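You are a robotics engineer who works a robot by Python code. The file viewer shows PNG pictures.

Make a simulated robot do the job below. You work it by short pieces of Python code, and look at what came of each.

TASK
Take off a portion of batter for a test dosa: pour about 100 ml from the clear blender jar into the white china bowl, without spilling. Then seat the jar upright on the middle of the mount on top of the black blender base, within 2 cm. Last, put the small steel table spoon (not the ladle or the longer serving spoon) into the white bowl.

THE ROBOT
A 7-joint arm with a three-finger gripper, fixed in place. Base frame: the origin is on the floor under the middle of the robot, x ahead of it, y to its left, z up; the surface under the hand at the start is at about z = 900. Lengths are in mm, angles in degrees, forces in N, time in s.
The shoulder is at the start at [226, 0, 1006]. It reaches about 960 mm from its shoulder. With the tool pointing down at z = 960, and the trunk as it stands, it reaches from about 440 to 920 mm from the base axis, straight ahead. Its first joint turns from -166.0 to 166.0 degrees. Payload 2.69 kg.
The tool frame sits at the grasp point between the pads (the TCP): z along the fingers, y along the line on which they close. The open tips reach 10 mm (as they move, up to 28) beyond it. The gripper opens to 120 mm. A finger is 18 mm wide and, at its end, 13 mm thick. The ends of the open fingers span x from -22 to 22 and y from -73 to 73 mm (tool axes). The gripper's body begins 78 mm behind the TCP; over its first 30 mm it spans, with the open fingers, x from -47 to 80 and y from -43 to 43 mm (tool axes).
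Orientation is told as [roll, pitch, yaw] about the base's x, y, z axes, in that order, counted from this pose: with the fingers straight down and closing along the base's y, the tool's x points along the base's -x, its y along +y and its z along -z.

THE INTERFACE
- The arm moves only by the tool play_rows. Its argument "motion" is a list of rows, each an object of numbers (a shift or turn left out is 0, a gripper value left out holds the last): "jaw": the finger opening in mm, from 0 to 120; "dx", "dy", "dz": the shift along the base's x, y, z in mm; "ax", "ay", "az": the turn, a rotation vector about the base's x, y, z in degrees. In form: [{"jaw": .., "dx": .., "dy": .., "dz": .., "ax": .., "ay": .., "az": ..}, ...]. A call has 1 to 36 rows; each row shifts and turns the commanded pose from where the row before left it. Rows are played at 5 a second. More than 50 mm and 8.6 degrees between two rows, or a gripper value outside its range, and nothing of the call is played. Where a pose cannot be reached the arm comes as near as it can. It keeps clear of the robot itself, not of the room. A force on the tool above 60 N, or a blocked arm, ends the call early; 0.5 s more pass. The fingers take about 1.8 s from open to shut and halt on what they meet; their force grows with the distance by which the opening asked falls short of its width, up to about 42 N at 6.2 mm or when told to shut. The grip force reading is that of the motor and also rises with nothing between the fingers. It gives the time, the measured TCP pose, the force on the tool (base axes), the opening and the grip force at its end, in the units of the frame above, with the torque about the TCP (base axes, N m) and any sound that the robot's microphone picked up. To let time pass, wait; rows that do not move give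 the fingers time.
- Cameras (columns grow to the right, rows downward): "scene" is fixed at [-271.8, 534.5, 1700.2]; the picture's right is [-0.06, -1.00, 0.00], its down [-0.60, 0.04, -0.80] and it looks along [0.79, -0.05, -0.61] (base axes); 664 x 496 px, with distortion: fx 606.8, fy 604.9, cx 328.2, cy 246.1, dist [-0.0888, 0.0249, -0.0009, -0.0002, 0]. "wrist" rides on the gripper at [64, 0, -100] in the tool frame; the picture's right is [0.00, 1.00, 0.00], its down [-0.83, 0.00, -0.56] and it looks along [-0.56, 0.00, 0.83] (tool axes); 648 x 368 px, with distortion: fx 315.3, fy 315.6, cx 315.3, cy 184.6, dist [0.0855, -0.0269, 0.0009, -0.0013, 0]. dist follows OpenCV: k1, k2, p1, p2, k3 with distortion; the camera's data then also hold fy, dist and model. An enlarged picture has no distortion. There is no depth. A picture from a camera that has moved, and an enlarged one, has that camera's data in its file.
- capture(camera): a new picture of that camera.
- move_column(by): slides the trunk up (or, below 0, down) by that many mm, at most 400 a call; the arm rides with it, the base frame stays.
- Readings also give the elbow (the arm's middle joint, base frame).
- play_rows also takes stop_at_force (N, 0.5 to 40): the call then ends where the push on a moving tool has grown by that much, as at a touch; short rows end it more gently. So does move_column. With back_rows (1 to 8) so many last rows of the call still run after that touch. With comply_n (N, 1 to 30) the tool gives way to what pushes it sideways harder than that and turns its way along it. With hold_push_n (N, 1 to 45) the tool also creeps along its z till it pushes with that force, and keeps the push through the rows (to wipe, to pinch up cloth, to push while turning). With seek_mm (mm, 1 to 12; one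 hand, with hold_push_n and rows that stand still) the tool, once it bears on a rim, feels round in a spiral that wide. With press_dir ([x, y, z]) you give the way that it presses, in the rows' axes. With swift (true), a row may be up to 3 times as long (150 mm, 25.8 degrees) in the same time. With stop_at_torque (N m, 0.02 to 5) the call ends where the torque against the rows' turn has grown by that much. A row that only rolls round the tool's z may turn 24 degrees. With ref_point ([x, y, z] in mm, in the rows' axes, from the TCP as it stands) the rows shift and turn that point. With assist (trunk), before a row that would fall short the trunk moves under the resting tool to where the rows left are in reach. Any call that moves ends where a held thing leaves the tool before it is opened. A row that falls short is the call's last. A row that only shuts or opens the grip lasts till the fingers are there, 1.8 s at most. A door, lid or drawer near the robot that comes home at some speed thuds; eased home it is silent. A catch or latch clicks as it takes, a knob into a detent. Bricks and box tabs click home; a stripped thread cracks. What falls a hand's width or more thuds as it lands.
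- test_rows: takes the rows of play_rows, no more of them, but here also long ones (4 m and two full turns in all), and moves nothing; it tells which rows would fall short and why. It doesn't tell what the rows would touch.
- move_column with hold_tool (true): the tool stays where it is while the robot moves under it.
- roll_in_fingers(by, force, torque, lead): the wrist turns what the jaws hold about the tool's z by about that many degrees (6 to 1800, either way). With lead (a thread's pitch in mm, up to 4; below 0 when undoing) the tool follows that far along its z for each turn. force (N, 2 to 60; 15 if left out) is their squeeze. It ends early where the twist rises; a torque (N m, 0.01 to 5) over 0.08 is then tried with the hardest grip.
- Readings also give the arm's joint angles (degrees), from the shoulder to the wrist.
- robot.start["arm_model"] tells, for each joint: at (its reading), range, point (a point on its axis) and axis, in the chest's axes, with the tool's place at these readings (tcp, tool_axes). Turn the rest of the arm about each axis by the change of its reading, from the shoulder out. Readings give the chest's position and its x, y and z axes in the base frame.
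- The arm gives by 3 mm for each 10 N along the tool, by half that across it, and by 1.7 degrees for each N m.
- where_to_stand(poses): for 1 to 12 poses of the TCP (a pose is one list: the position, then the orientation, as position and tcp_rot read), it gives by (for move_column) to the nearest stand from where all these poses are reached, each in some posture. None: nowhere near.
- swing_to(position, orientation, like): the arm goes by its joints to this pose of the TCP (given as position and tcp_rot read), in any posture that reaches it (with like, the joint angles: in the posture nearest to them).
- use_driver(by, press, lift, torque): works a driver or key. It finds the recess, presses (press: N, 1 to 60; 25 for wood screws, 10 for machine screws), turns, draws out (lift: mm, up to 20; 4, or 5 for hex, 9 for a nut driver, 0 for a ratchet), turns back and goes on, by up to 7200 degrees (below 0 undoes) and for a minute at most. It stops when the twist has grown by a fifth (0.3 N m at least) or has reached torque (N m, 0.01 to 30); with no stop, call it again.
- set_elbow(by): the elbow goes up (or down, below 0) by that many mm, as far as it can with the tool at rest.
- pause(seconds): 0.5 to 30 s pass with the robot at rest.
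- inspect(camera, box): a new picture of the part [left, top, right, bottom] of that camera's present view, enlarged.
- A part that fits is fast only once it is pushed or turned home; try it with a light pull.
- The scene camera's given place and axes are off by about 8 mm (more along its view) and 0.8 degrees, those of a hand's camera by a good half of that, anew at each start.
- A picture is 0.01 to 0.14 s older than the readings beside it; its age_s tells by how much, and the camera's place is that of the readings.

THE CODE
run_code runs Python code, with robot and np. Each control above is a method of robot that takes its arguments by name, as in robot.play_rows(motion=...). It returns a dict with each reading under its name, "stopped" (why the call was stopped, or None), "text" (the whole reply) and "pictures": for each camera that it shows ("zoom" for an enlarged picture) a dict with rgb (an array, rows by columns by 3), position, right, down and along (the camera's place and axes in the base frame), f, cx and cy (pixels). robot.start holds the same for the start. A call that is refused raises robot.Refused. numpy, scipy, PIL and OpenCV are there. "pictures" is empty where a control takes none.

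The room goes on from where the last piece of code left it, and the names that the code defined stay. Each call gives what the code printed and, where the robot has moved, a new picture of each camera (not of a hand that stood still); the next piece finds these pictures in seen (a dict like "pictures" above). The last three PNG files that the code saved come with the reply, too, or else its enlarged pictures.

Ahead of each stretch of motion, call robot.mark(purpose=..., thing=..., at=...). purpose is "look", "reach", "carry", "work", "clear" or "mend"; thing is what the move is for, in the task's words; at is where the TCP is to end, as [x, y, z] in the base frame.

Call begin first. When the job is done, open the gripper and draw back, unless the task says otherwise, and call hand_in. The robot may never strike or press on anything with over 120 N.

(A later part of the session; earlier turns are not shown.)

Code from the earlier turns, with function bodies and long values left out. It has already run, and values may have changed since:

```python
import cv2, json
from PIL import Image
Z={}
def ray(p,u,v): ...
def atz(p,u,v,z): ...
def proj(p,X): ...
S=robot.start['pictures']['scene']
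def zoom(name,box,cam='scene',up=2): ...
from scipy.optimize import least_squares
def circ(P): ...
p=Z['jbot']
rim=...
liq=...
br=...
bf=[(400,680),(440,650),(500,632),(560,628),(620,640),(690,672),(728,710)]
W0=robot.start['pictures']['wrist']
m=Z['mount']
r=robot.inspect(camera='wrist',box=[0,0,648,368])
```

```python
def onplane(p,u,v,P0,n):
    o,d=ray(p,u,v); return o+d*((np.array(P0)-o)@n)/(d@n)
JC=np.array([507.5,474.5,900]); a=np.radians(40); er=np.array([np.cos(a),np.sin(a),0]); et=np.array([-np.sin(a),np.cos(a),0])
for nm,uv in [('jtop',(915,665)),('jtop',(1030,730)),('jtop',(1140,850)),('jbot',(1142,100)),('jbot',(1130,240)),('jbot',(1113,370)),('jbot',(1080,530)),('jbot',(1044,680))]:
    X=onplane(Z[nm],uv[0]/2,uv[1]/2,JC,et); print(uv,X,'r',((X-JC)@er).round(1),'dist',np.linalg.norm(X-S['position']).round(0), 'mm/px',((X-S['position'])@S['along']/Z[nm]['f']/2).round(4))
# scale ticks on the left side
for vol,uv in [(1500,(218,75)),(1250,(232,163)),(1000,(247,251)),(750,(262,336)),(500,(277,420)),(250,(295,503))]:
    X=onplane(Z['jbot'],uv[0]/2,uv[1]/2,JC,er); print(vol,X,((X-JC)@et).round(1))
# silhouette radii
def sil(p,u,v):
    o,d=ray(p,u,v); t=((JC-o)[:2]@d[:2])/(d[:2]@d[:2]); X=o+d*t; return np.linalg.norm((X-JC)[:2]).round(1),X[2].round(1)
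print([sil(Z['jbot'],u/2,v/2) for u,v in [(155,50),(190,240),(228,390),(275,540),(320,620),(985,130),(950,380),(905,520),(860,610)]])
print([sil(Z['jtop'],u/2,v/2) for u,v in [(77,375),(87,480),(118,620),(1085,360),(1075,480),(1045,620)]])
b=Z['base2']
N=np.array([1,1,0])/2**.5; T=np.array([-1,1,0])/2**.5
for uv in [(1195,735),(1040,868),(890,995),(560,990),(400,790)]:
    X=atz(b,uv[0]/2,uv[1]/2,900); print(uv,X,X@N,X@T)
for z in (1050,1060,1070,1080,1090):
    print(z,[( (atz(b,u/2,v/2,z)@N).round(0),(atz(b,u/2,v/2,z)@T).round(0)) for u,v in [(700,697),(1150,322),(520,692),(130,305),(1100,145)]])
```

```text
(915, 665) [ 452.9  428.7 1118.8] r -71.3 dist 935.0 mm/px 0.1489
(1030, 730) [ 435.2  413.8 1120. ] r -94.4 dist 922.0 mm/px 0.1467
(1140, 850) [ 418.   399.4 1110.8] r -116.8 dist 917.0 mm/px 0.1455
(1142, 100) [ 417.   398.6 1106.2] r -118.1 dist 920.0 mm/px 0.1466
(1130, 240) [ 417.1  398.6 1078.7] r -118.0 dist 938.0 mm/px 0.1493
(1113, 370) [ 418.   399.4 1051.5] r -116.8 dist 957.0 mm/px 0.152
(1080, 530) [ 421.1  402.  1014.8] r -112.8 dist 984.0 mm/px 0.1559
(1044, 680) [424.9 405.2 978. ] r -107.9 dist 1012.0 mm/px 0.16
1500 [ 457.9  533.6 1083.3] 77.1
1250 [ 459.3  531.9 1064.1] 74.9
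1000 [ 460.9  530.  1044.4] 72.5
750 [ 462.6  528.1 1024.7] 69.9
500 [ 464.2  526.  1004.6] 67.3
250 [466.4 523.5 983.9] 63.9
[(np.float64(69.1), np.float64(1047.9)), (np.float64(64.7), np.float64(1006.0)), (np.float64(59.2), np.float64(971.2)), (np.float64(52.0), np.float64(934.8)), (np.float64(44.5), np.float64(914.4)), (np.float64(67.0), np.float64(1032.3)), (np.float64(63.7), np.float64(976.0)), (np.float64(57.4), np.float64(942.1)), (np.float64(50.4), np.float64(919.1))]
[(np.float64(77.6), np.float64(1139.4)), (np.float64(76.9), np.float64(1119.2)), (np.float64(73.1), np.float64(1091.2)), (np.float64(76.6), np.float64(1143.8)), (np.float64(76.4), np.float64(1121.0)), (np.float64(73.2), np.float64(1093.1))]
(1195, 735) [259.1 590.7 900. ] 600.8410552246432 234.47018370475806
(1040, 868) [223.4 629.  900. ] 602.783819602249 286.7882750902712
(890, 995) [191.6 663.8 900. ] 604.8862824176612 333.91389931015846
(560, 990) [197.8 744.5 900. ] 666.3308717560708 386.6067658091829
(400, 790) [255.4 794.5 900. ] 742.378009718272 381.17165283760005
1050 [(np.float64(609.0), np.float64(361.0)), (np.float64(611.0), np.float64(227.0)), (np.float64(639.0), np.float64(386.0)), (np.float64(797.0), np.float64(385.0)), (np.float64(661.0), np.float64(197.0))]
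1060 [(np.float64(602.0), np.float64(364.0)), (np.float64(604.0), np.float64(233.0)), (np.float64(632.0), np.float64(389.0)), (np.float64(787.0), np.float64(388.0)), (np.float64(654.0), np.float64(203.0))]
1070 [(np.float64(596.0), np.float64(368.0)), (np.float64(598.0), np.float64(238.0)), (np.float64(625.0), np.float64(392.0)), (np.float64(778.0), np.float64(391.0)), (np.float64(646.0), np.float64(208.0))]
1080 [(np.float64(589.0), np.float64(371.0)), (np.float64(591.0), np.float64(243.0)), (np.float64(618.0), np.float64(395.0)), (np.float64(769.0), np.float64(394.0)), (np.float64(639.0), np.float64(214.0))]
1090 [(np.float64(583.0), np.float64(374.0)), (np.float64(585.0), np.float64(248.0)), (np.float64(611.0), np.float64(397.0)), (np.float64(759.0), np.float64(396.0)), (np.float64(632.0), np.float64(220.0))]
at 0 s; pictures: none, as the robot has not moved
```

```python
from scipy.spatial.transform import Rotation as Rot, Slerp
from scipy.interpolate import CubicSpline, PchipInterpolator
R0=np.diag([-1.,1,-1]); ez=np.array([0,0,1.])
def Rof(rpy): return Rot.from_euler('xyz',rpy,degrees=True).as_matrix()@R0
def rpyof(R): return Rot.from_matrix(R@R0.T).as_euler('xyz',degrees=True)
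def rv(v): return Rot.from_rotvec(np.radians(v)).as_matrix()
def dirv(a): return np.array([np.cos(np.radians(a)),np.sin(np.radians(a)),0])
def Rside(a): return np.stack([ez,dirv(a),dirv(a+90)],1)
AM=robot.start['arm_model']
def fk(q,chest=(125.7,-0.1,1006.0)):
    R=np.eye(3);t=np.zeros(3);pts=[]
    for i in range(7):
        p=np.array(AM['point'][i]);ax=np.array(AM['axis'][i]);ax=ax/np.linalg.norm(ax)
        pts.append(R@p+t+chest)
        Ri=rv(ax*(q[i]-AM['at'][i])); t=R@(p-Ri@p)+t; R=R@Ri
    return R@np.array(AM['tcp'])+t+chest, R@np.array(AM['tool_axes']).T, np.array(pts)
LIM=np.array(AM['range'])
def ik(P,R,q0,chest=(125.7,-0.1,1006.0)):
    q0=np.clip(q0,LIM[:,0]+.01,LIM[:,1]-.01)
    def f(q):
        p,r,_=fk(q,chest); return np.r_[p-P,np.degrees(Rot.from_matrix(r@R.T).as_rotvec())*4,0.03*(q-q0)]
    s=least_squares(f,q0,bounds=(LIM[:,0],LIM[:,1])); return s.x,np.linalg.norm(s.fun[:6])
def rows_from(poses,jaws=None):
    rows=[]
    for i in range(1,len(poses)):
        d=poses[i][0]-poses[i-1][0]; w=np.degrees(Rot.from_matrix(poses[i][1]@poses[i-1][1].T).as_rotvec())
        r=dict(zip(['dx','dy','dz','ax','ay','az'],[float(x) for x in np.r_[d,w]]))
        if jaws is not None: r['jaw']=float(jaws[i-1] if np.ndim(jaws) else jaws)
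        rows.append(r)
    return rows
def path(wps,n,ts=None):
    P=np.array([w[0] for w in wps],float); Rs=Rot.from_matrix([w[1] for w in wps])
    if ts is None:
        d=[max(np.linalg.norm(P[i]-P[i-1])/50,np.degrees((Rs[i]*Rs[i-1].inv()).magnitude())/8.6,1e-3) for i in range(1,len(P))]
        ts=np.r_[0,np.cumsum(d)]/sum(d)
    ts=np.array(ts,float); ts[-1]=1
    v=np.minimum(1,np.minimum(np.arange(n)+.7,n-np.arange(n)-.3)/max(1,n*.22)); s=np.clip(np.r_[0,np.cumsum(v)]/v.sum(),0,1)
    sp=PchipInterpolator(ts,P); sl=Slerp(ts,Rs)
    return [(sp(x),sl(x).as_matrix()) for x in s]
def show(r):
    print({k:r[k] for k in ['stopped','time','position','tcp_rot','contact_force','wrist_torque','width','gripper_force','joint angles','elbow','chest position'] if k in r})
def pose(r): return np.array(r['position'],float),Rof(r['tcp_rot'])
# handle section
for uv in [(983,795),(985,765),(1012,715),(1050,680),(1080,665),(1100,668)]:
    X=onplane(Z['jtop'],uv[0]/2,uv[1]/2,JC-92*er,er); print(uv,((X-JC)@et).round(1),X[2].round(1))
for uv in [(964,655),(970,688),(1000,718),(1050,731),(1103,718),(1120,695)]:
    X=atz(Z['jbot'],uv[0]/2,uv[1]/2,978); print(uv,((X-JC)@er).round(1),((X-JC)@et).round(1))
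H=JC+np.array([0,3,0])-117*er; H[2]=1055
P0,Rs0=pose(robot.start)
Rg=Rside(40)
pre=H-100*et+np.array([0,0,25])
sl=Slerp([0,1],Rot.from_matrix([Rs0,Rg]))
pp=path([(P0,Rs0),(np.array([690,125,1020]),sl(.22).as_matrix()),(np.array([570,225,1075]),sl(.65).as_matrix()),(pre,Rg)],18)
rows=rows_from(pp,np.linspace(116,46,18))
print(robot.test_rows(motion=rows)['text'])
q=np.array(AM['at'])
for P,R in pp[::3]+[(H,Rg)]:
    q,e=ik(P,R,q); print(P,q,round(e,1),fk(q)[2][3],fk(q)[2][5])
```

```text
(983, 795) 6.8 1110.1
(985, 765) 6.8 1115.8
(1012, 715) 1.4 1122.2
(1050, 680) -6.6 1124.4
(1080, 665) -13.2 1123.6
(1100, 668) -17.9 1120.5
(964, 655) -95.3 5.3
(970, 688) -100.9 9.9
(1000, 718) -108.7 11.2
(1050, 731) -116.1 7.6
(1103, 718) -120.0 -0.6
(1120, 695) -118.5 -6.3
every row is in reach
[741.5 101.8 957.8] [  35.9  104.8  -76.9   90.2  -74.8  102.6 -122.3] 0.0 [ 526.2 -175.2 1105.6] [ 741.5  101.8 1193.2]
[721.5 109.1 986.8] [  34.8  105.4  -74.4   85.8  -66.6  107.1 -118.8] 0.0 [ 528.1 -168.7 1110.9] [ 751.6   93.9 1219.8]
[ 671.   136.9 1033.1] [  33.5  105.   -71.2   81.2  -48.3  111.1 -105.5] 0.0 [ 531.6 -162.5 1110.4] [ 762.7   82.2 1242.9]
[ 611.8  185.3 1064.3] [ 34.2 102.1 -69.6  85.7 -31.  103.6 -88.7] 0.0 [ 533.4 -169.1 1093.4] [ 749.8   87.5 1227.9]
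[ 554.9  240.2 1076.4] [ 36.3  95.8 -69.9  97.  -19.7  86.4 -76.4] 0.0 [ 533.1 -184.5 1054.6] [ 716.6  102.  1177.2]
[ 503.7  298.3 1079.6] [ 37.2  87.7 -72.6 110.5 -13.6  63.9 -70. ] 0.0 [ 532.9 -191.  1002.4] [ 663.6  128.4 1110.6]
[ 482.2  325.7 1080. ] [ 36.5  83.6 -74.4 116.4 -12.1  52.8 -68.8] 0.0 [ 534.3 -186.4  975.6] [ 633.4  145.3 1080. ]
[ 417.9  402.3 1055. ] [ 26.8  84.4 -79.  121.8 -15.7  37.3 -69.4] 0.0 [ 561.6 -131.2  977.5] [ 569.2  221.9 1055. ]
at 0 s; pictures: scene, wrist
```

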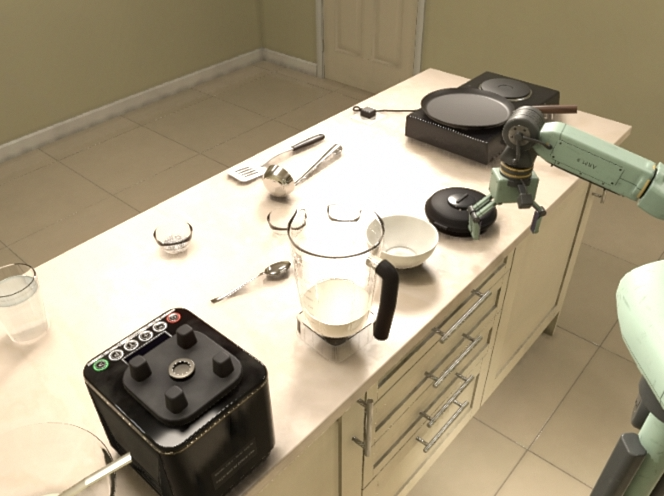

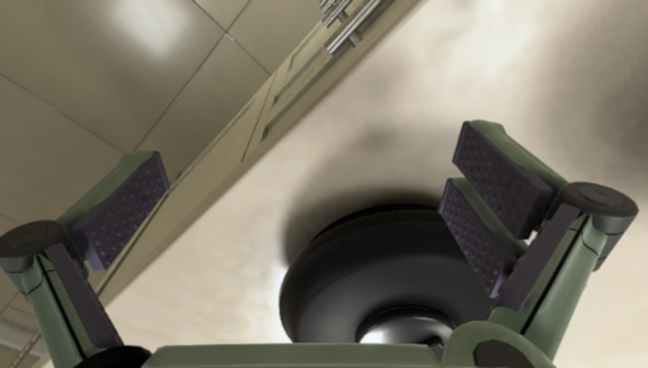

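```python
Rc=Rs0.T@np.stack([W0['right'],W0['down'],W0['along']],1); pc=Rs0.T@(W0['position']-P0)
def wcam(P,R):
    c=dict(W0); M=R@Rc; c.update(position=P+R@pc,right=M[:,0],down=M[:,1],along=M[:,2]); c.pop('dist'); return c
for i,(P,R) in enumerate(pp):
    print(i,P,proj(wcam(P,R),[[718,326,968],[665,273,968],[507,477,900],H]).tolist().__repr__()[:0],proj(wcam(P,R),[[718,326,968],[665,273,968],[507,477,900],H]).ravel())
```

```text
0 [741.5 101.8 957.8]  [ 1032.6   131.9  1098.1   -92.2  3389.3 -1686.5  -365.8   675.1]
1 [738.8 102.6 961.9]  [  990.7   125.9  1026.6   -80.7  2742.6 -1342.8  -408.8   730.3]
2 [732.2 104.8 971.7]  [ 903.8  116.7  892.   -55.5 1895.6 -887.2 -546.5  904. ]
3 [721.5 109.1 986.8]  [ 798.8  112.7  749.6  -20.5 1301.7 -557.3 -963.5 1417.8]
4 [ 706.3  116.3 1005.2]  [  700.1   120.6   631.2    21.5   942.3  -343.8 -4628.1  5835.7]
5 [ 689.2  125.4 1020.6]  [  632.9   138.7   556.5    62.    753.8  -219.1  2315.7 -2485.9]
6 [ 671.   136.9 1033.1]  [ 586.8  163.   506.9  101.5  642.4 -135.  1062.2 -963. ]
7 [ 651.7  151.2 1044.9]  [ 552.7  192.1  470.6  141.6  567.6  -69.7  729.8 -545.5]
8 [ 631.8  167.6 1055.4]  [ 529.9  225.   445.3  182.8  515.5  -16.2  577.2 -343.4]
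9 [ 611.8  185.3 1064.3]  [ 517.8  261.8  429.4  225.9  478.8   29.7  490.7 -220.5]
10 [ 592.1  203.7 1070.8]  [ 517.1  302.8  422.6  272.1  453.2   69.9  436.  -136.2]
11 [ 573.1  222.  1074.7]  [529.4 348.9 425.7 322.8 436.3 105.7 399.5 -74.3]
12 [ 554.9  240.2 1076.4]  [557.  402.9 439.7 381.6 425.9 138.6 373.5 -25.6]
13 [ 537.1  259.3 1077.8]  [604.1 471.9 467.  456.9 420.2 170.9 353.6  16.8]
14 [ 519.7  279.1 1078.9]  [685.1 568.1 517.4 563.3 419.2 203.3 338.2  54.8]
15 [ 503.7  298.3 1079.6]  [822.9 708.7 607.9 723.6 422.7 234.4 327.   87.4]
16 [ 492.2  312.7 1079.9]  [1008.6  881.1  736.8  929.6  428.4  257.9  320.5  109.9]
17 [ 485.1  321.9 1080. ]  [1208.4 1057.6  883.6 1152.8  433.5  273.1  317.1  123.6]
18 [ 482.2  325.7 1080. ]  [1325.8 1159.   973.9 1287.2  436.   279.6  315.8  129.2]
at 0 s; pictures: none, as the robot has not moved
```

```python
CMD=(P0,Rs0); LOG=[]
def go(wps,n,jaw=None,ts=None,**kw):
    global CMD,last
    pp=path([CMD]+wps,n,ts)
    r=robot.play_rows(motion=rows_from(pp,jaw),**kw)
    CMD=pp[-1] if r['stopped'] is None else pose(r)
    last=r; LOG.append(r); show(r); print('cmd',CMD[0],rpyof(CMD[1])); return r
def save(p,name,up=2):
    im=Image.fromarray(p['rgb']); im.resize((im.width*up,im.height*up),Image.LANCZOS).save(name+'.png'); Z[name]=p
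robot.mark(purpose='reach',thing='clear blender jar',at=[float(x) for x in H])
go([(np.array([695,122,1020]),sl(.2).as_matrix()),(np.array([632,172,1075]),sl(.42).as_matrix())],9,jaw=120)
save(robot.capture(camera='wrist')['pictures']['wrist'],'wmid')
go([(np.array([550,246,1082]),sl(.78).as_matrix()),(pre,Rg)],11,jaw=np.linspace(112,50,11))
save(robot.capture(camera='wrist')['pictures']['wrist'],'wpre')
zoom('spre',[280,190,520,370])
```

```text
{'stopped': None, 'time': 2.2, 'position': [632.6, 170.8, 1075.0], 'tcp_rot': [12.6, 36.6, -12.8], 'contact_force': [0.0, 0.5, 0.5], 'wrist_torque': [0.0, -0.01, 0.01], 'width': 120.0, 'gripper_force': 0.1, 'joint angles': [33.0, 106.8, -70.3, 81.1, -34.5, 108.2, -94.8], 'elbow': [527.5, -157.3, 1119.5], 'chest position': [125.7, -0.1, 1006.0]}
cmd [ 632.  172. 1075.] [ 12.8  36.8 -12.8]
{'stopped': None, 'time': 4.9, 'position': [481.0, 325.7, 1082.5], 'tcp_rot': [-156.7, 89.7, 153.1], 'contact_force': [-0.7, 0.1, -0.6], 'wrist_torque': [-0.01, 0.02, 0.05], 'width': 50.3, 'gripper_force': 0.0, 'joint angles': [37.1, 85.5, -75.4, 116.6, -9.2, 52.1, -70.9], 'elbow': [532.2, -189.4, 983.0], 'chest position': [125.9, 0.1, 1004.5]}
code8:13: UserWarning: Gimbal lock detected. Setting third angle to zero since it is not possible to uniquely determine all angles.
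  go([(np.array([550,246,1082]),sl(.78).as_matrix()),(pre,Rg)],11,jaw=np.linspace(112,50,11))
cmd [ 482.2  325.7 1080. ] [50. 90.  0.]
spre (498, 664, 3) 1653.5 133.2 154.6
at 5 s; pictures: scene, wrist, wmid.png, wpre.png, spre.png
```

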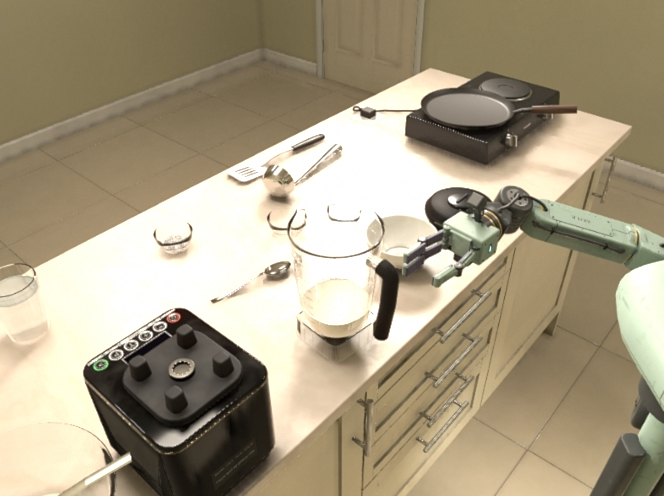

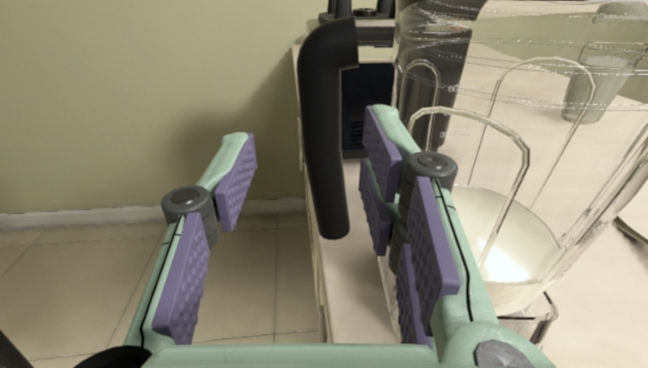

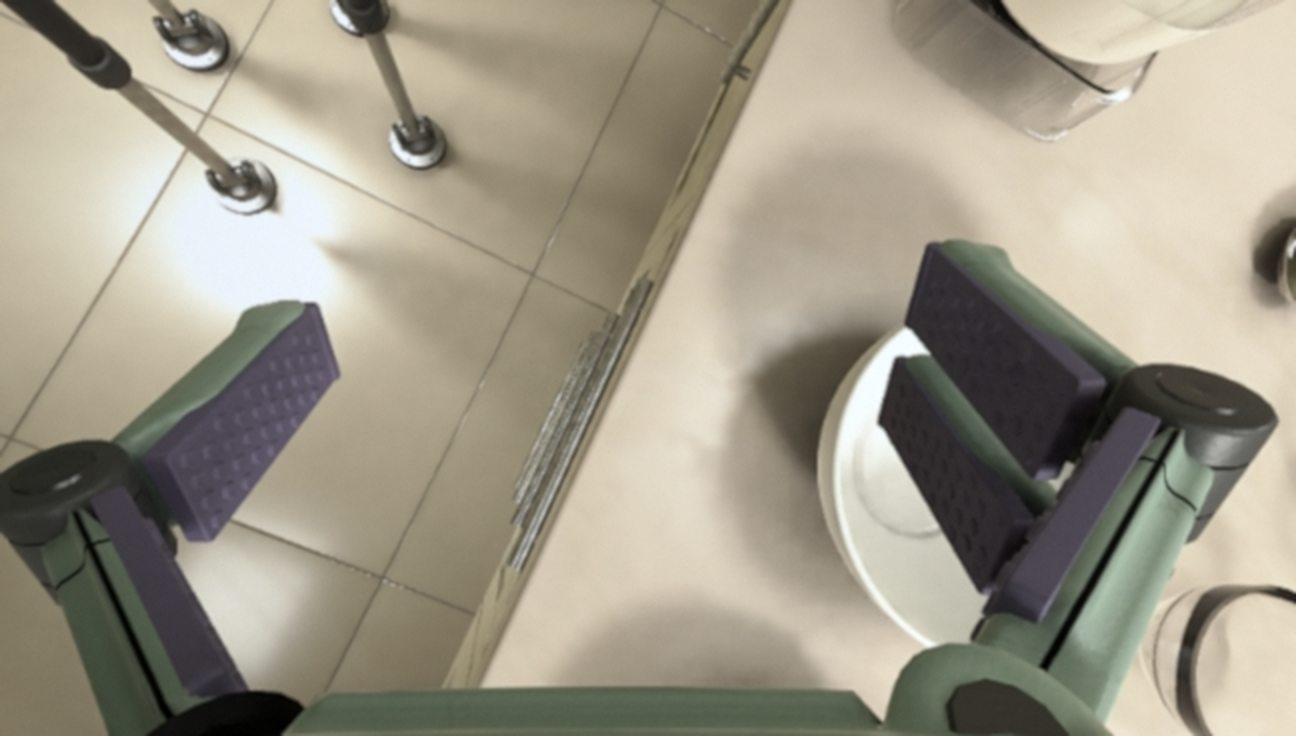

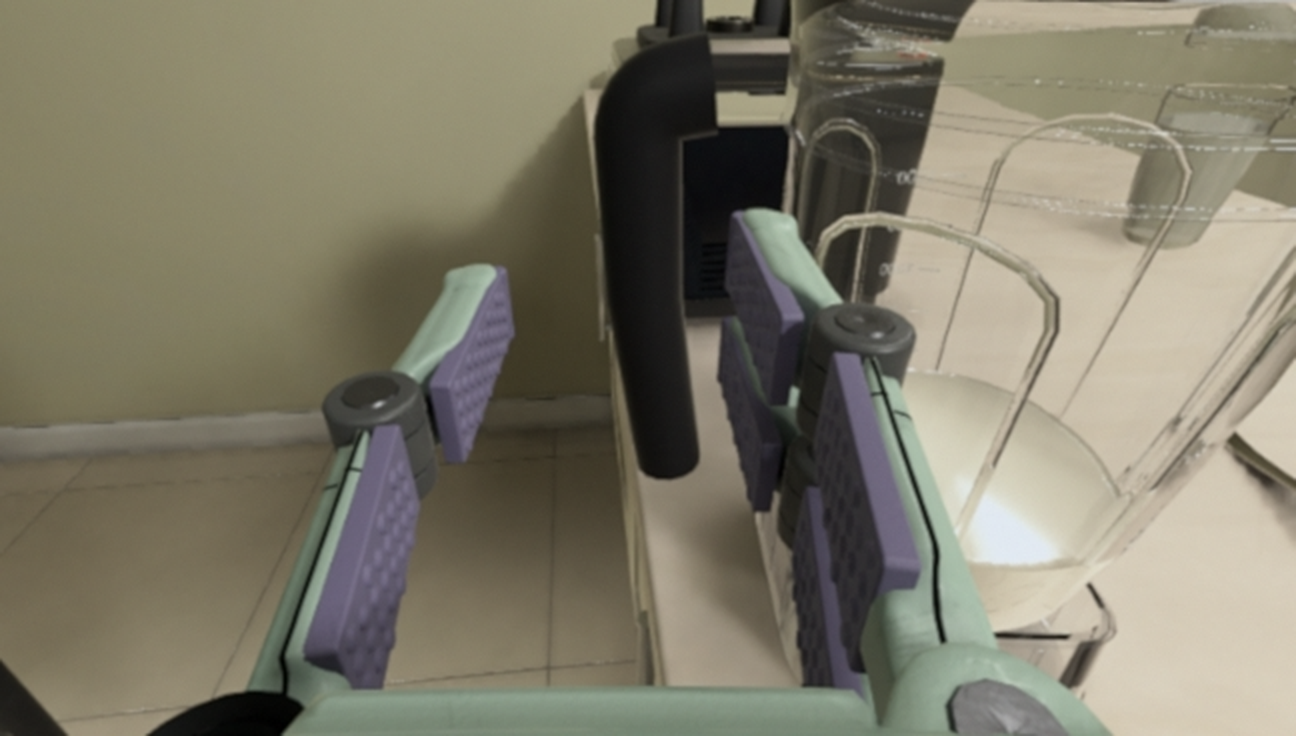

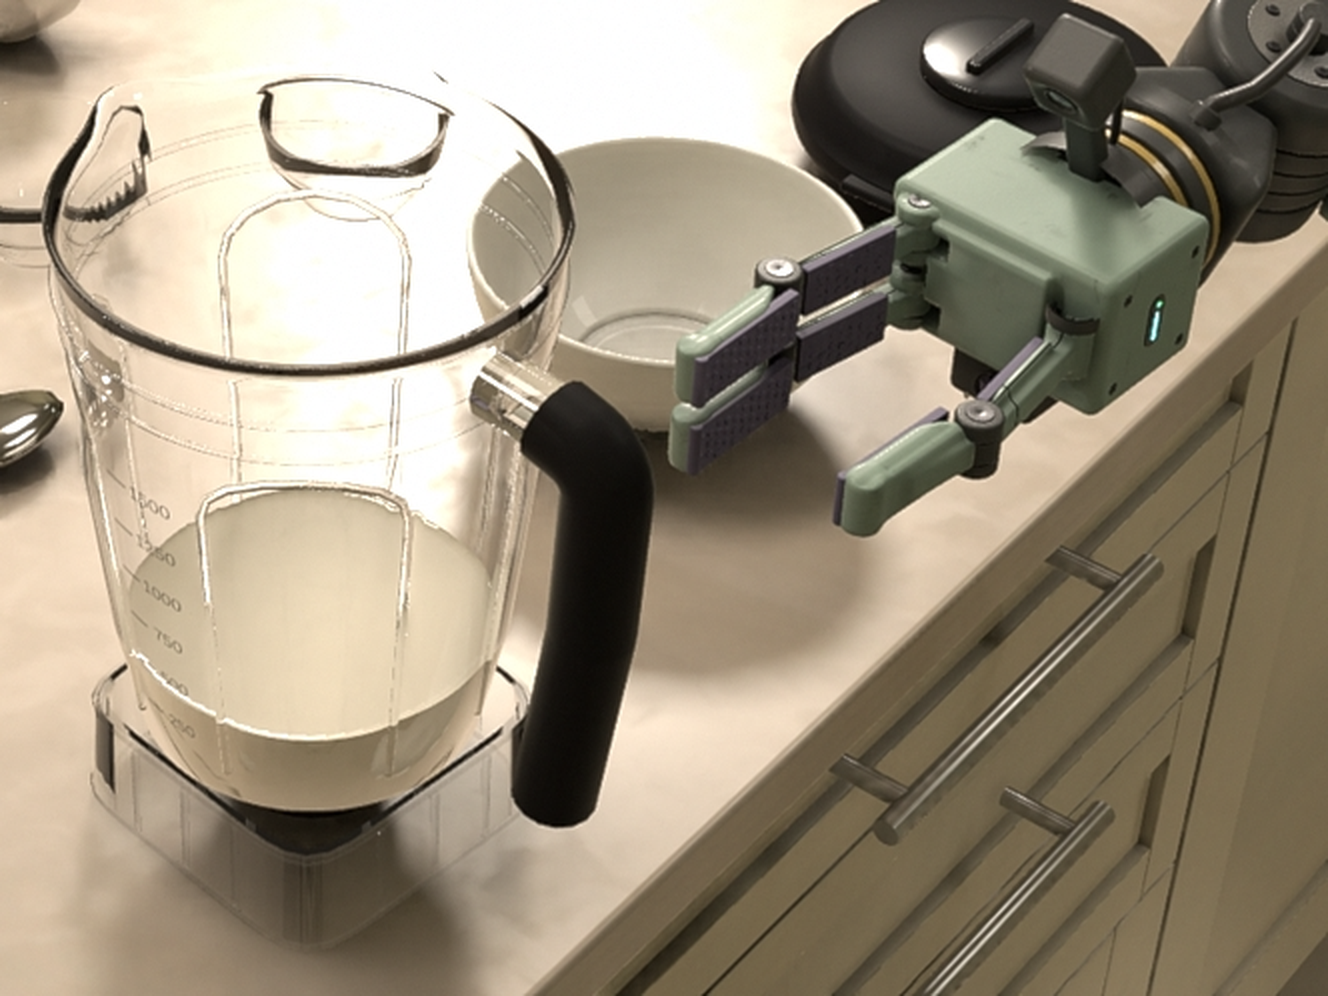

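```python
import warnings; warnings.filterwarnings('ignore')
Ppre=pose(last)
zoom('wm',[290,0,430,80],'wrist')
zoom('wh',[200,95,460,245],'wrist')
zoom('sg',[390,215,490,290])
```

```text
wm (372, 648, 3) 1481.2 117.6 850.4
wh (372, 648, 3) 786.8 288.1 221.9
sg (498, 664, 3) 3984.0 -406.2 206.3
at 5 s; pictures: wm.png, wh.png, sg.png
```

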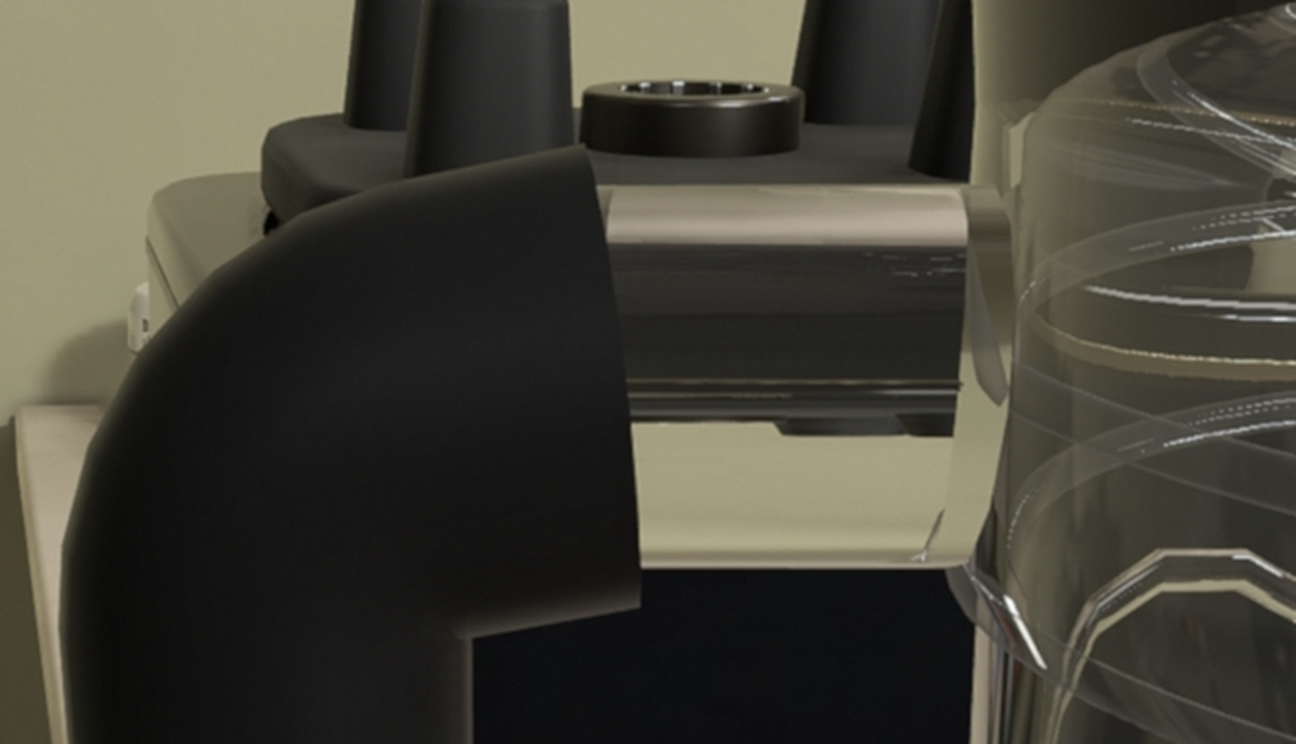

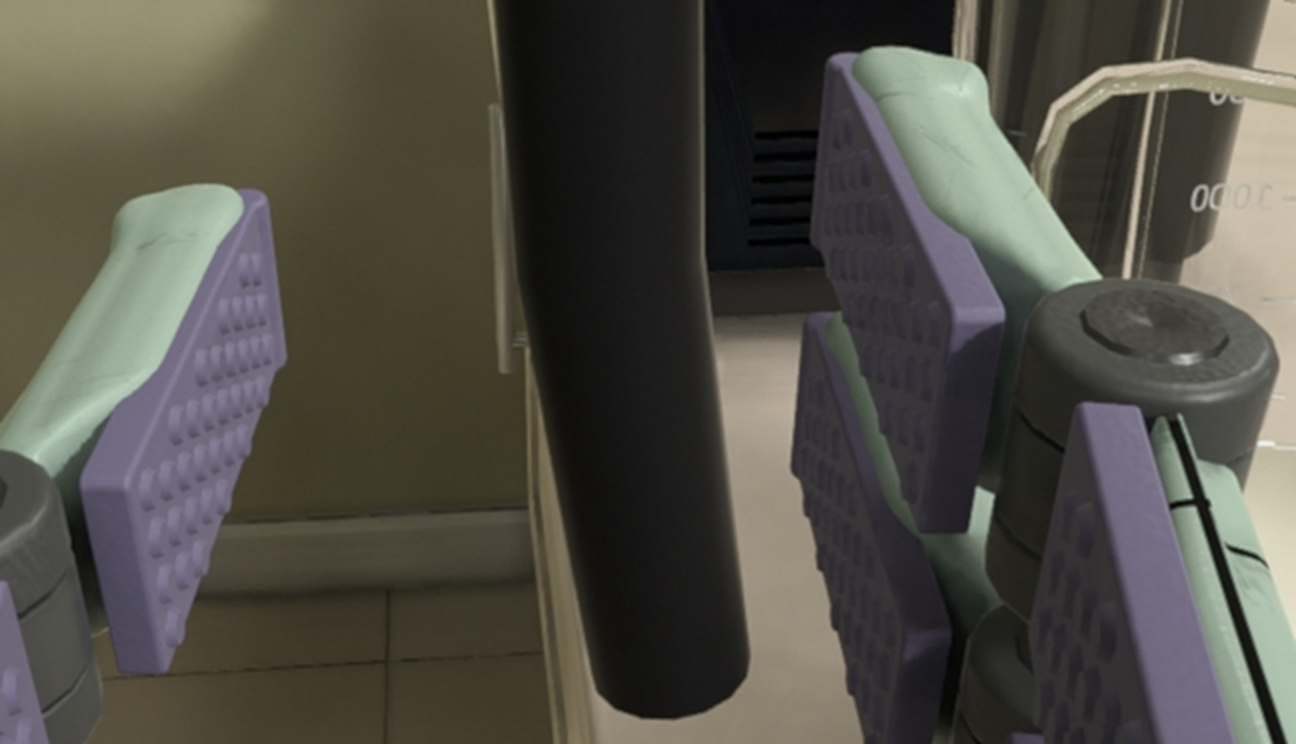

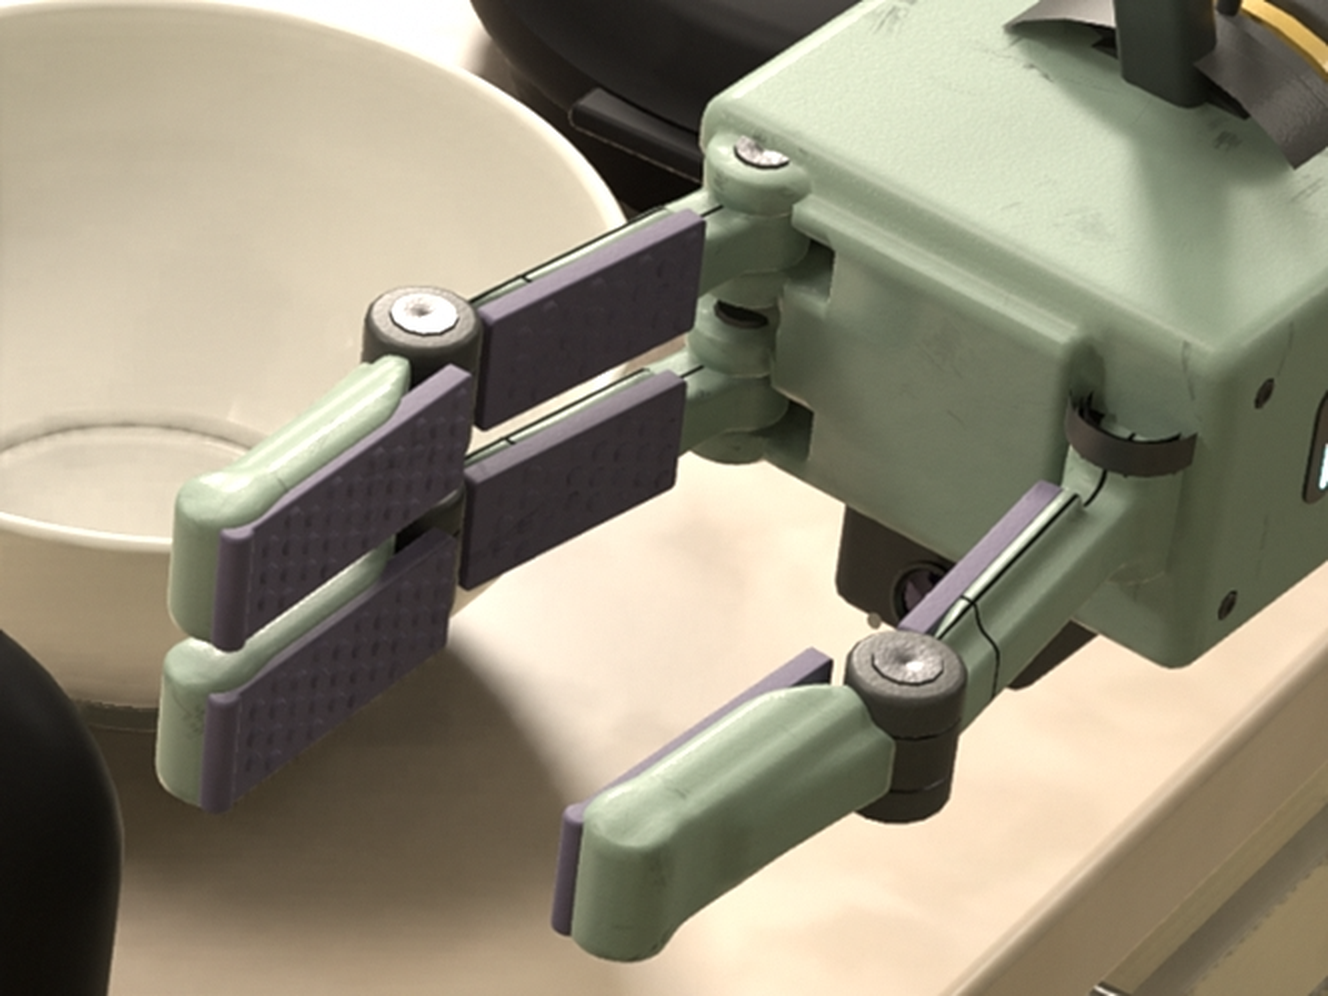

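```python
Z['W0']=W0; Z['S0']=S
def isscene(p): return abs(p['position'][2]-1700.2)<.5
XS=np.zeros(6); XW=np.zeros(6)
def cor(p,xs=None,xw=None):
    x=(XS if xs is None else xs) if isscene(p) else (XW if xw is None else xw)
    M=np.stack([p['right'],p['down'],p['along']],1); c=dict(p); M2=M@rv(x[3:])
    c.update(position=p['position']+M@x[:3],right=M2[:,0],down=M2[:,1],along=M2[:,2]); return c
def tw(Ps,x): return Ps[0]+Ps[1]@np.array(x,float)
Pst=(P0,Rs0)
KN=[]
for x,a_,b_ in [((22,25.1,27.5),(245,535),(832,57)),((-22,25.1,27.5),(226,808),(792,470)),((9,-25.1,27.5),(564,813),(264,193)),((-9,-25.1,27.5),(553,930),(286,362))]:
    KN+= [('sg',a_,tw(Ppre,x)),('wh',b_,tw(Ppre,x))]
for x,a_,b_ in [((22,60,10),(348,893),(936,242)),((-22,60,10),None,(882,420)),((9,-60,10),(888,831),(318,304)),((-9,-60,10),(858,783),(340,376))]:
    if a_: KN.append(('grip',a_,tw(Pst,x)))
    KN.append(('W0',b_,tw(Pst,x)))
UN={'coup':([('mount',(643,475)),('wm',(692,89))],[280,700,1085]),'hbot':([('jbot',(1043,672)),('wh',(670,665))],[425,405,978])}
EDGE=[('W0',(850,0)),('W0',(600,240)),('W0',(400,426)),('W0',(210,606)),('grip',(600,995)),('grip',(1328,292)),('jbot',(1040,995)),('jbot',(1328,722)),('wmid',(792,0)),('wmid',(482,686)),('base2',(985,995))]
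def perp(p,uv,X):
    o,d=ray(p,uv[0]/2,uv[1]/2); v=X-o; return v-d*(v@d)
def bundle():
    global XS,XW,PT
    ks=list(UN)
    def f(x):
        xs,xw=x[:6],x[6:12]; r=[xs/[5,5,8,.5,.5,.5],xw/[3,3,5,.3,.3,.3],[(x[13]-900)/2]]
        for n,uv,X in KN: r.append(perp(cor(Z[n],xs,xw),uv,X)/1.)
        for i,k in enumerate(ks):
            for n,uv in UN[k][0]: r.append(perp(cor(Z[n],xs,xw),uv,x[14+3*i:17+3*i])/1.)
        for n,uv in EDGE: r.append([(atz(cor(Z[n],xs,xw),uv[0]/2,uv[1]/2,x[13])@N-x[12])/2])
        return np.concatenate(r)
    s=least_squares(f,np.r_[np.zeros(12),588,900,np.ravel([UN[k][1] for k in ks])])
    XS,XW=s.x[:6],s.x[6:12]; PT={k:s.x[14+3*i:17+3*i] for i,k in enumerate(ks)}
    sd=np.sqrt(np.diag(np.linalg.inv(s.jac.T@s.jac)))
    with np.printoptions(precision=2): print(XS,XW,s.x[12:14],PT,'sd',sd[14:],'rms',s.fun.std(),abs(s.fun).max())
bundle()
rim_=[atz(cor(Z['jtop']),u/2,v/2,1142) for u,v in rim]; print(circ(rim_))
ft=[atz(cor(Z['jbot']),u/2,v/2,900) for u,v in [(185,685),(350,815),(520,942),(640,946),(800,832),(975,705)]]+[atz(cor(Z['wmid']),u/2,v/2,900) for u,v in [(900,47),(1030,135),(1070,128)]]
print([((X@er).round(1),(X@et).round(1)) for X in ft], 'JC',JC@er,JC@et)
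hb=PT['hbot']; print('hb',hb@er,hb@et)
for n,uvs in [('wm',[(62,620),(470,640),(585,145),(975,700),(1012,380)]),('wh',[(497,0),(704,0),(952,20),(518,270),(706,270),(555,470),(728,470),(592,660),(748,660)])]:
    for uv in uvs:
        X=onplane(cor(Z[n]),uv[0]/2,uv[1]/2,hb,et); print(n,uv,(X@er).round(1),X[2].round(1))
print('H',H@er,H@et)
```

```text
[-1.7  -8.06  0.9  -0.23 -0.08  0.26] [ 2.7  -3.25 -5.3  -0.13 -0.01  0.07] [590.85 901.07] {'coup': array([ 268.65,  696.7 , 1103.81]), 'hbot': array([435.22, 408.64, 975.5 ])} sd [1.92 2.32 1.75 1.11 1.1  1.27] rms 0.5328409795615145 1.8052588059592836
(array([513.7, 477.9]), np.float64(78.46956514437811), np.float64(0.73589209150775))
[(np.float64(745.2), np.float64(89.0)), (np.float64(702.0), np.float64(88.8)), (np.float64(660.6), np.float64(87.5)), (np.float64(645.8), np.float64(73.4)), (np.float64(645.1), np.float64(35.2)), (np.float64(644.7), np.float64(-8.7)), (np.float64(658.0), np.float64(-30.9)), (np.float64(743.5), np.float64(-30.2)), (np.float64(761.7), np.float64(-13.9))] JC 693.7702756791442 37.273376344036414
hb 596.0685360068601 33.277306879822426
wm (62, 620) 570.2 1103.3
wm (470, 640) 596.4 1102.1
wm (585, 145) 601.8 1130.4
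wm (975, 700) 629.4 1098.4
wm (1012, 380) 628.9 1117.6
wh (497, 0) 571.3 1087.4
wh (704, 0) 597.4 1087.5
wh (952, 20) 629.1 1084.9
wh (518, 270) 573.2 1049.3
wh (706, 270) 599.5 1049.3
wh (555, 470) 578.2 1015.4
wh (728, 470) 604.4 1015.3
wh (592, 660) 584.1 977.2
wh (748, 660) 609.8 977.2
H 578.6986385082039 39.57150967339329
at 5 s; pictures: none, as the robot has not moved
```

```python
G=584.5*er+26*et+1069.5*ez
RG=rv(-3.0*et)@Rside(40); print(RG[:,0]@er)
robot.mark(purpose='reach',thing='clear blender jar',at=[float(x) for x in G])
r=go([(G-55*et,RG),(G,RG)],8,jaw=44)
print(r['text'])
r=robot.pause(seconds=1.5); print(r['text'],r['contact_force']); F0=r
save(robot.capture(camera='wrist')['pictures']['wrist'],'w1')
zoom('s1',[330,220,470,325])
```

```text
-0.05233595624294382
{'stopped': None, 'time': 6.8, 'position': [430.8, 394.2, 1071.0], 'tcp_rot': [92.2, 87.3, 42.1], 'contact_force': [-0.1, 0.7, 0.2], 'wrist_torque': [-0.03, -0.03, -0.03], 'width': 44.5, 'gripper_force': 0.1, 'joint angles': [27.8, 86.4, -77.6, 120.0, -12.4, 39.4, -73.0], 'elbow': [559.5, -135.4, 992.4], 'chest position': [126.0, 0.4, 1005.2]}
cmd [ 431.   395.6 1069.5] [90. 87. 40.]
time: 6.8
position: [430.8, 394.2, 1071.0]
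tcp_rot: [92.2, 87.3, 42.1]
contact_force: [-0.1, 0.7, 0.2]
wrist_torque: [-0.03, -0.03, -0.03]
width: 44.5
gripper_force: 0.1
joint angles: [27.8, 86.4, -77.6, 120.0, -12.4, 39.4, -73.0]
elbow: [559.5, -135.4, 992.4]
joints allow a turn about the tool's z of: [290.0, -140.0]
trunk travel left (down, up): [-583.0, 30.0]
chest position: [126.0, 0.4, 1005.2]
chest axes: [[1.0, -0.0001, -0.0001], [0.0001, 1.0, -0.0001], [0.0001, 0.0001, 1.0]]
time: 8.3
position: [431.2, 393.7, 1071.1]
tcp_rot: [92.6, 87.2, 42.3]
contact_force: [-0.4, -0.6, 0.2]
mean force: [0.07, 0.2, 0.01]
wrist_torque: [0.01, 0.0, -0.01]
width: 44.5
gripper_force: 0.1
joint angles: [27.9, 86.4, -77.6, 120.0, -12.4, 39.4, -72.9]
elbow: [559.5, -135.4, 992.4]
trunk travel left (down, up): [-583.0, 30.0]
chest position: [125.9, 0.3, 1005.2]
chest axes: [[1.0, 0.0, 0.0], [0.0, 1.0, 0.0], [0.0, 0.0, 1.0]] [-0.4, -0.6, 0.2]
s1 (498, 664, 3) 2849.4 -7.5 123.4
at 8 s; pictures: scene, wrist, w1.png, s1.png
```

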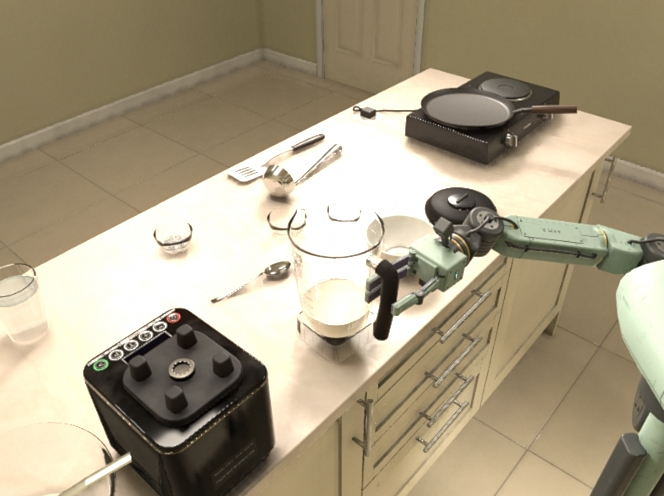

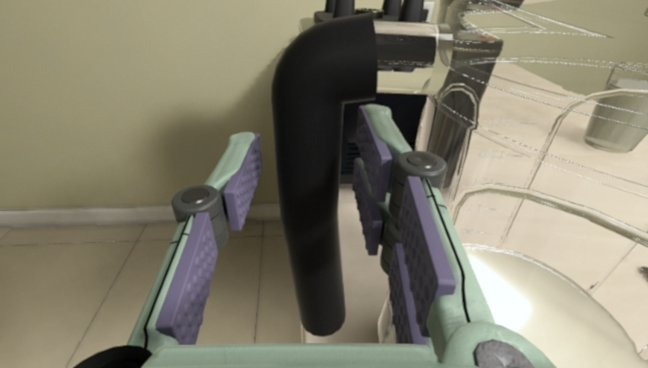

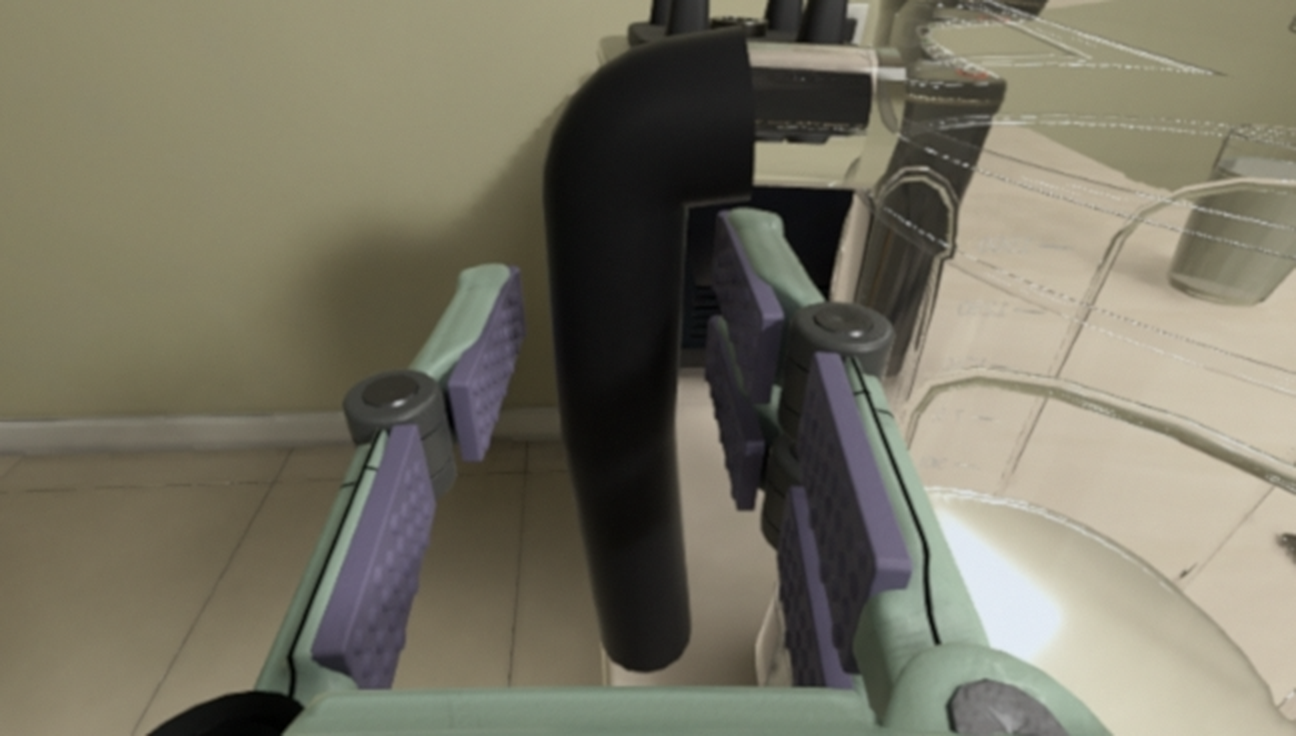

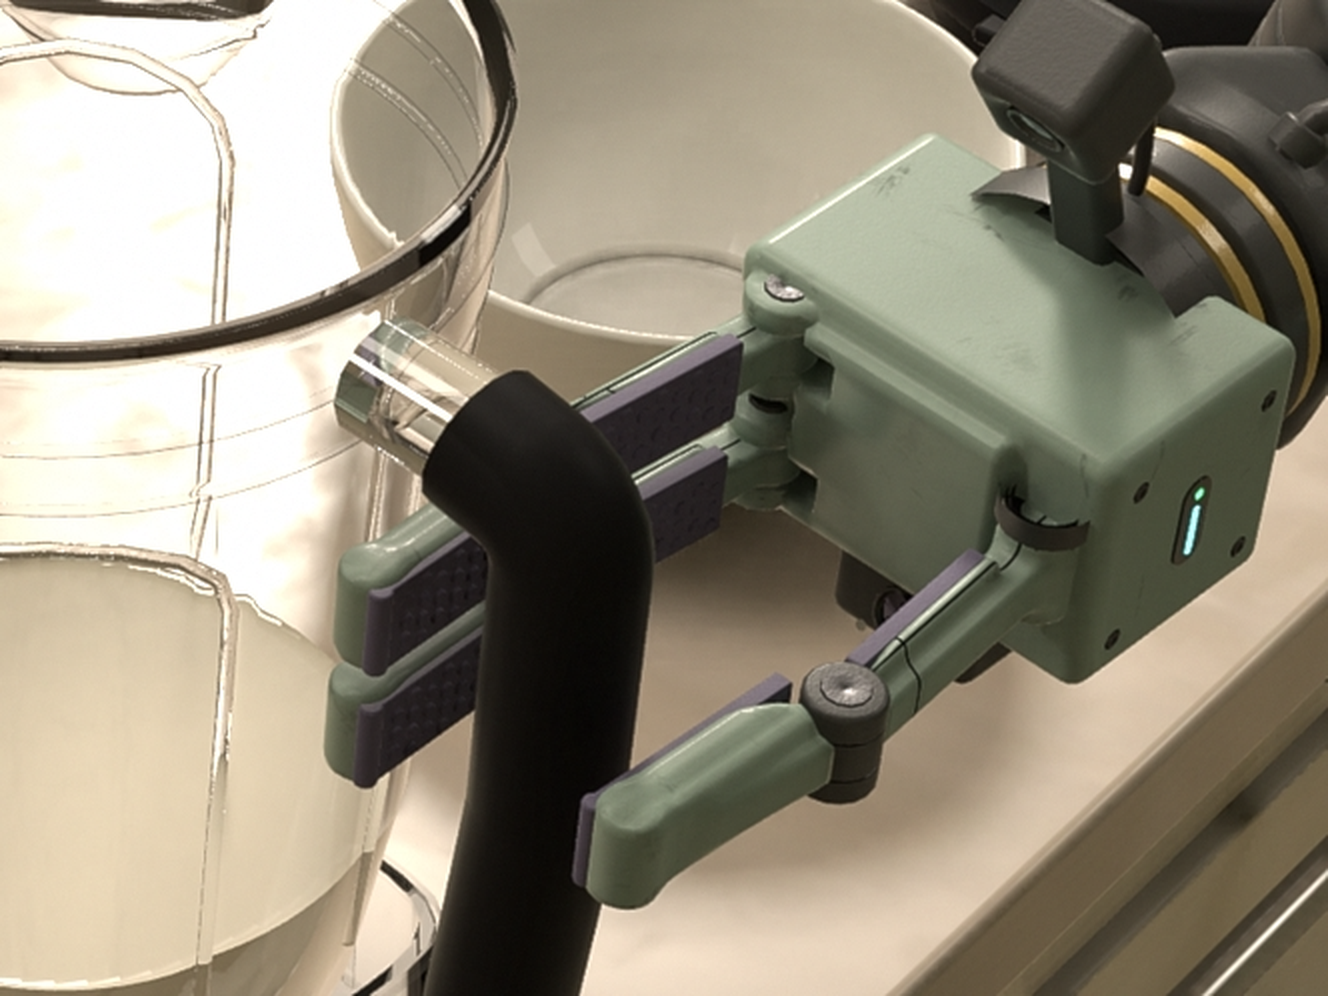

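```python
r=robot.play_rows(motion=[{'jaw':0}]); show(r); Pgr=pose(r)
Z['wclosed']=robot.capture(camera='wrist')['pictures']['wrist']
zoom('sclosed',[260,180,460,370])
robot.mark(purpose='carry',thing='clear blender jar',at=[float(x) for x in G+35*ez])
r=go([(G+35*ez,rv(-2*et)@RG)],6)
r=robot.pause(seconds=3); print(r['text']); F1=r; Plift=pose(r)
save(robot.capture(camera='wrist')['pictures']['wrist'],'wlift')
zoom('slift',[260,180,460,370])
```

```text
{'stopped': None, 'time': 9.3, 'position': [432.1, 394.8, 1072.0], 'tcp_rot': [92.8, 87.2, 42.6], 'contact_force': [-0.5, -0.3, 0.2], 'wrist_torque': [0.23, 0.06, -0.05], 'width': 26.1, 'gripper_force': 37.4, 'joint angles': [27.9, 86.4, -77.6, 120.0, -12.4, 39.4, -72.9], 'elbow': [559.5, -135.4, 992.4], 'chest position': [125.9, 0.3, 1005.2]}
sclosed (498, 664, 3) 1573.9 248.4 172.7
{'stopped': None, 'time': 11.9, 'position': [431.7, 395.0, 1105.6], 'tcp_rot': [88.7, 85.4, 38.7], 'contact_force': [0.9, 0.1, -12.3], 'wrist_torque': [-0.88, 0.93, 0.0], 'width': 26.5, 'gripper_force': 41.8, 'joint angles': [27.0, 88.9, -73.5, 118.7, -11.6, 40.1, -70.9], 'elbow': [562.1, -132.4, 1008.0], 'chest position': [126.4, 0.8, 1005.1]}
cmd [ 431.   395.6 1104.5] [90. 85. 40.]
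time: 14.9
position: [431.4, 395.0, 1105.0]
tcp_rot: [92.0, 85.2, 42.0]
contact_force: [-0.2, 0.2, -12.4]
mean force: [-0.15, 0.18, -12.2]
wrist_torque: [-0.88, 0.94, 0.02]
width: 26.5
gripper_force: 42.3
joint angles: [27.0, 88.6, -73.5, 118.6, -11.7, 40.1, -71.1]
elbow: [562.6, -131.8, 1007.7]
trunk travel left (down, up): [-583.0, 30.0]
chest position: [126.4, 0.7, 1005.1]
chest axes: [[1.0, 0.0, -0.0007], [0.0, 1.0, -0.0006], [0.0007, 0.0006, 1.0]]
slift (498, 664, 3) 1573.9 248.4 172.7
at 15 s; pictures: scene, wrist, sclosed.png, wlift.png, slift.png
```

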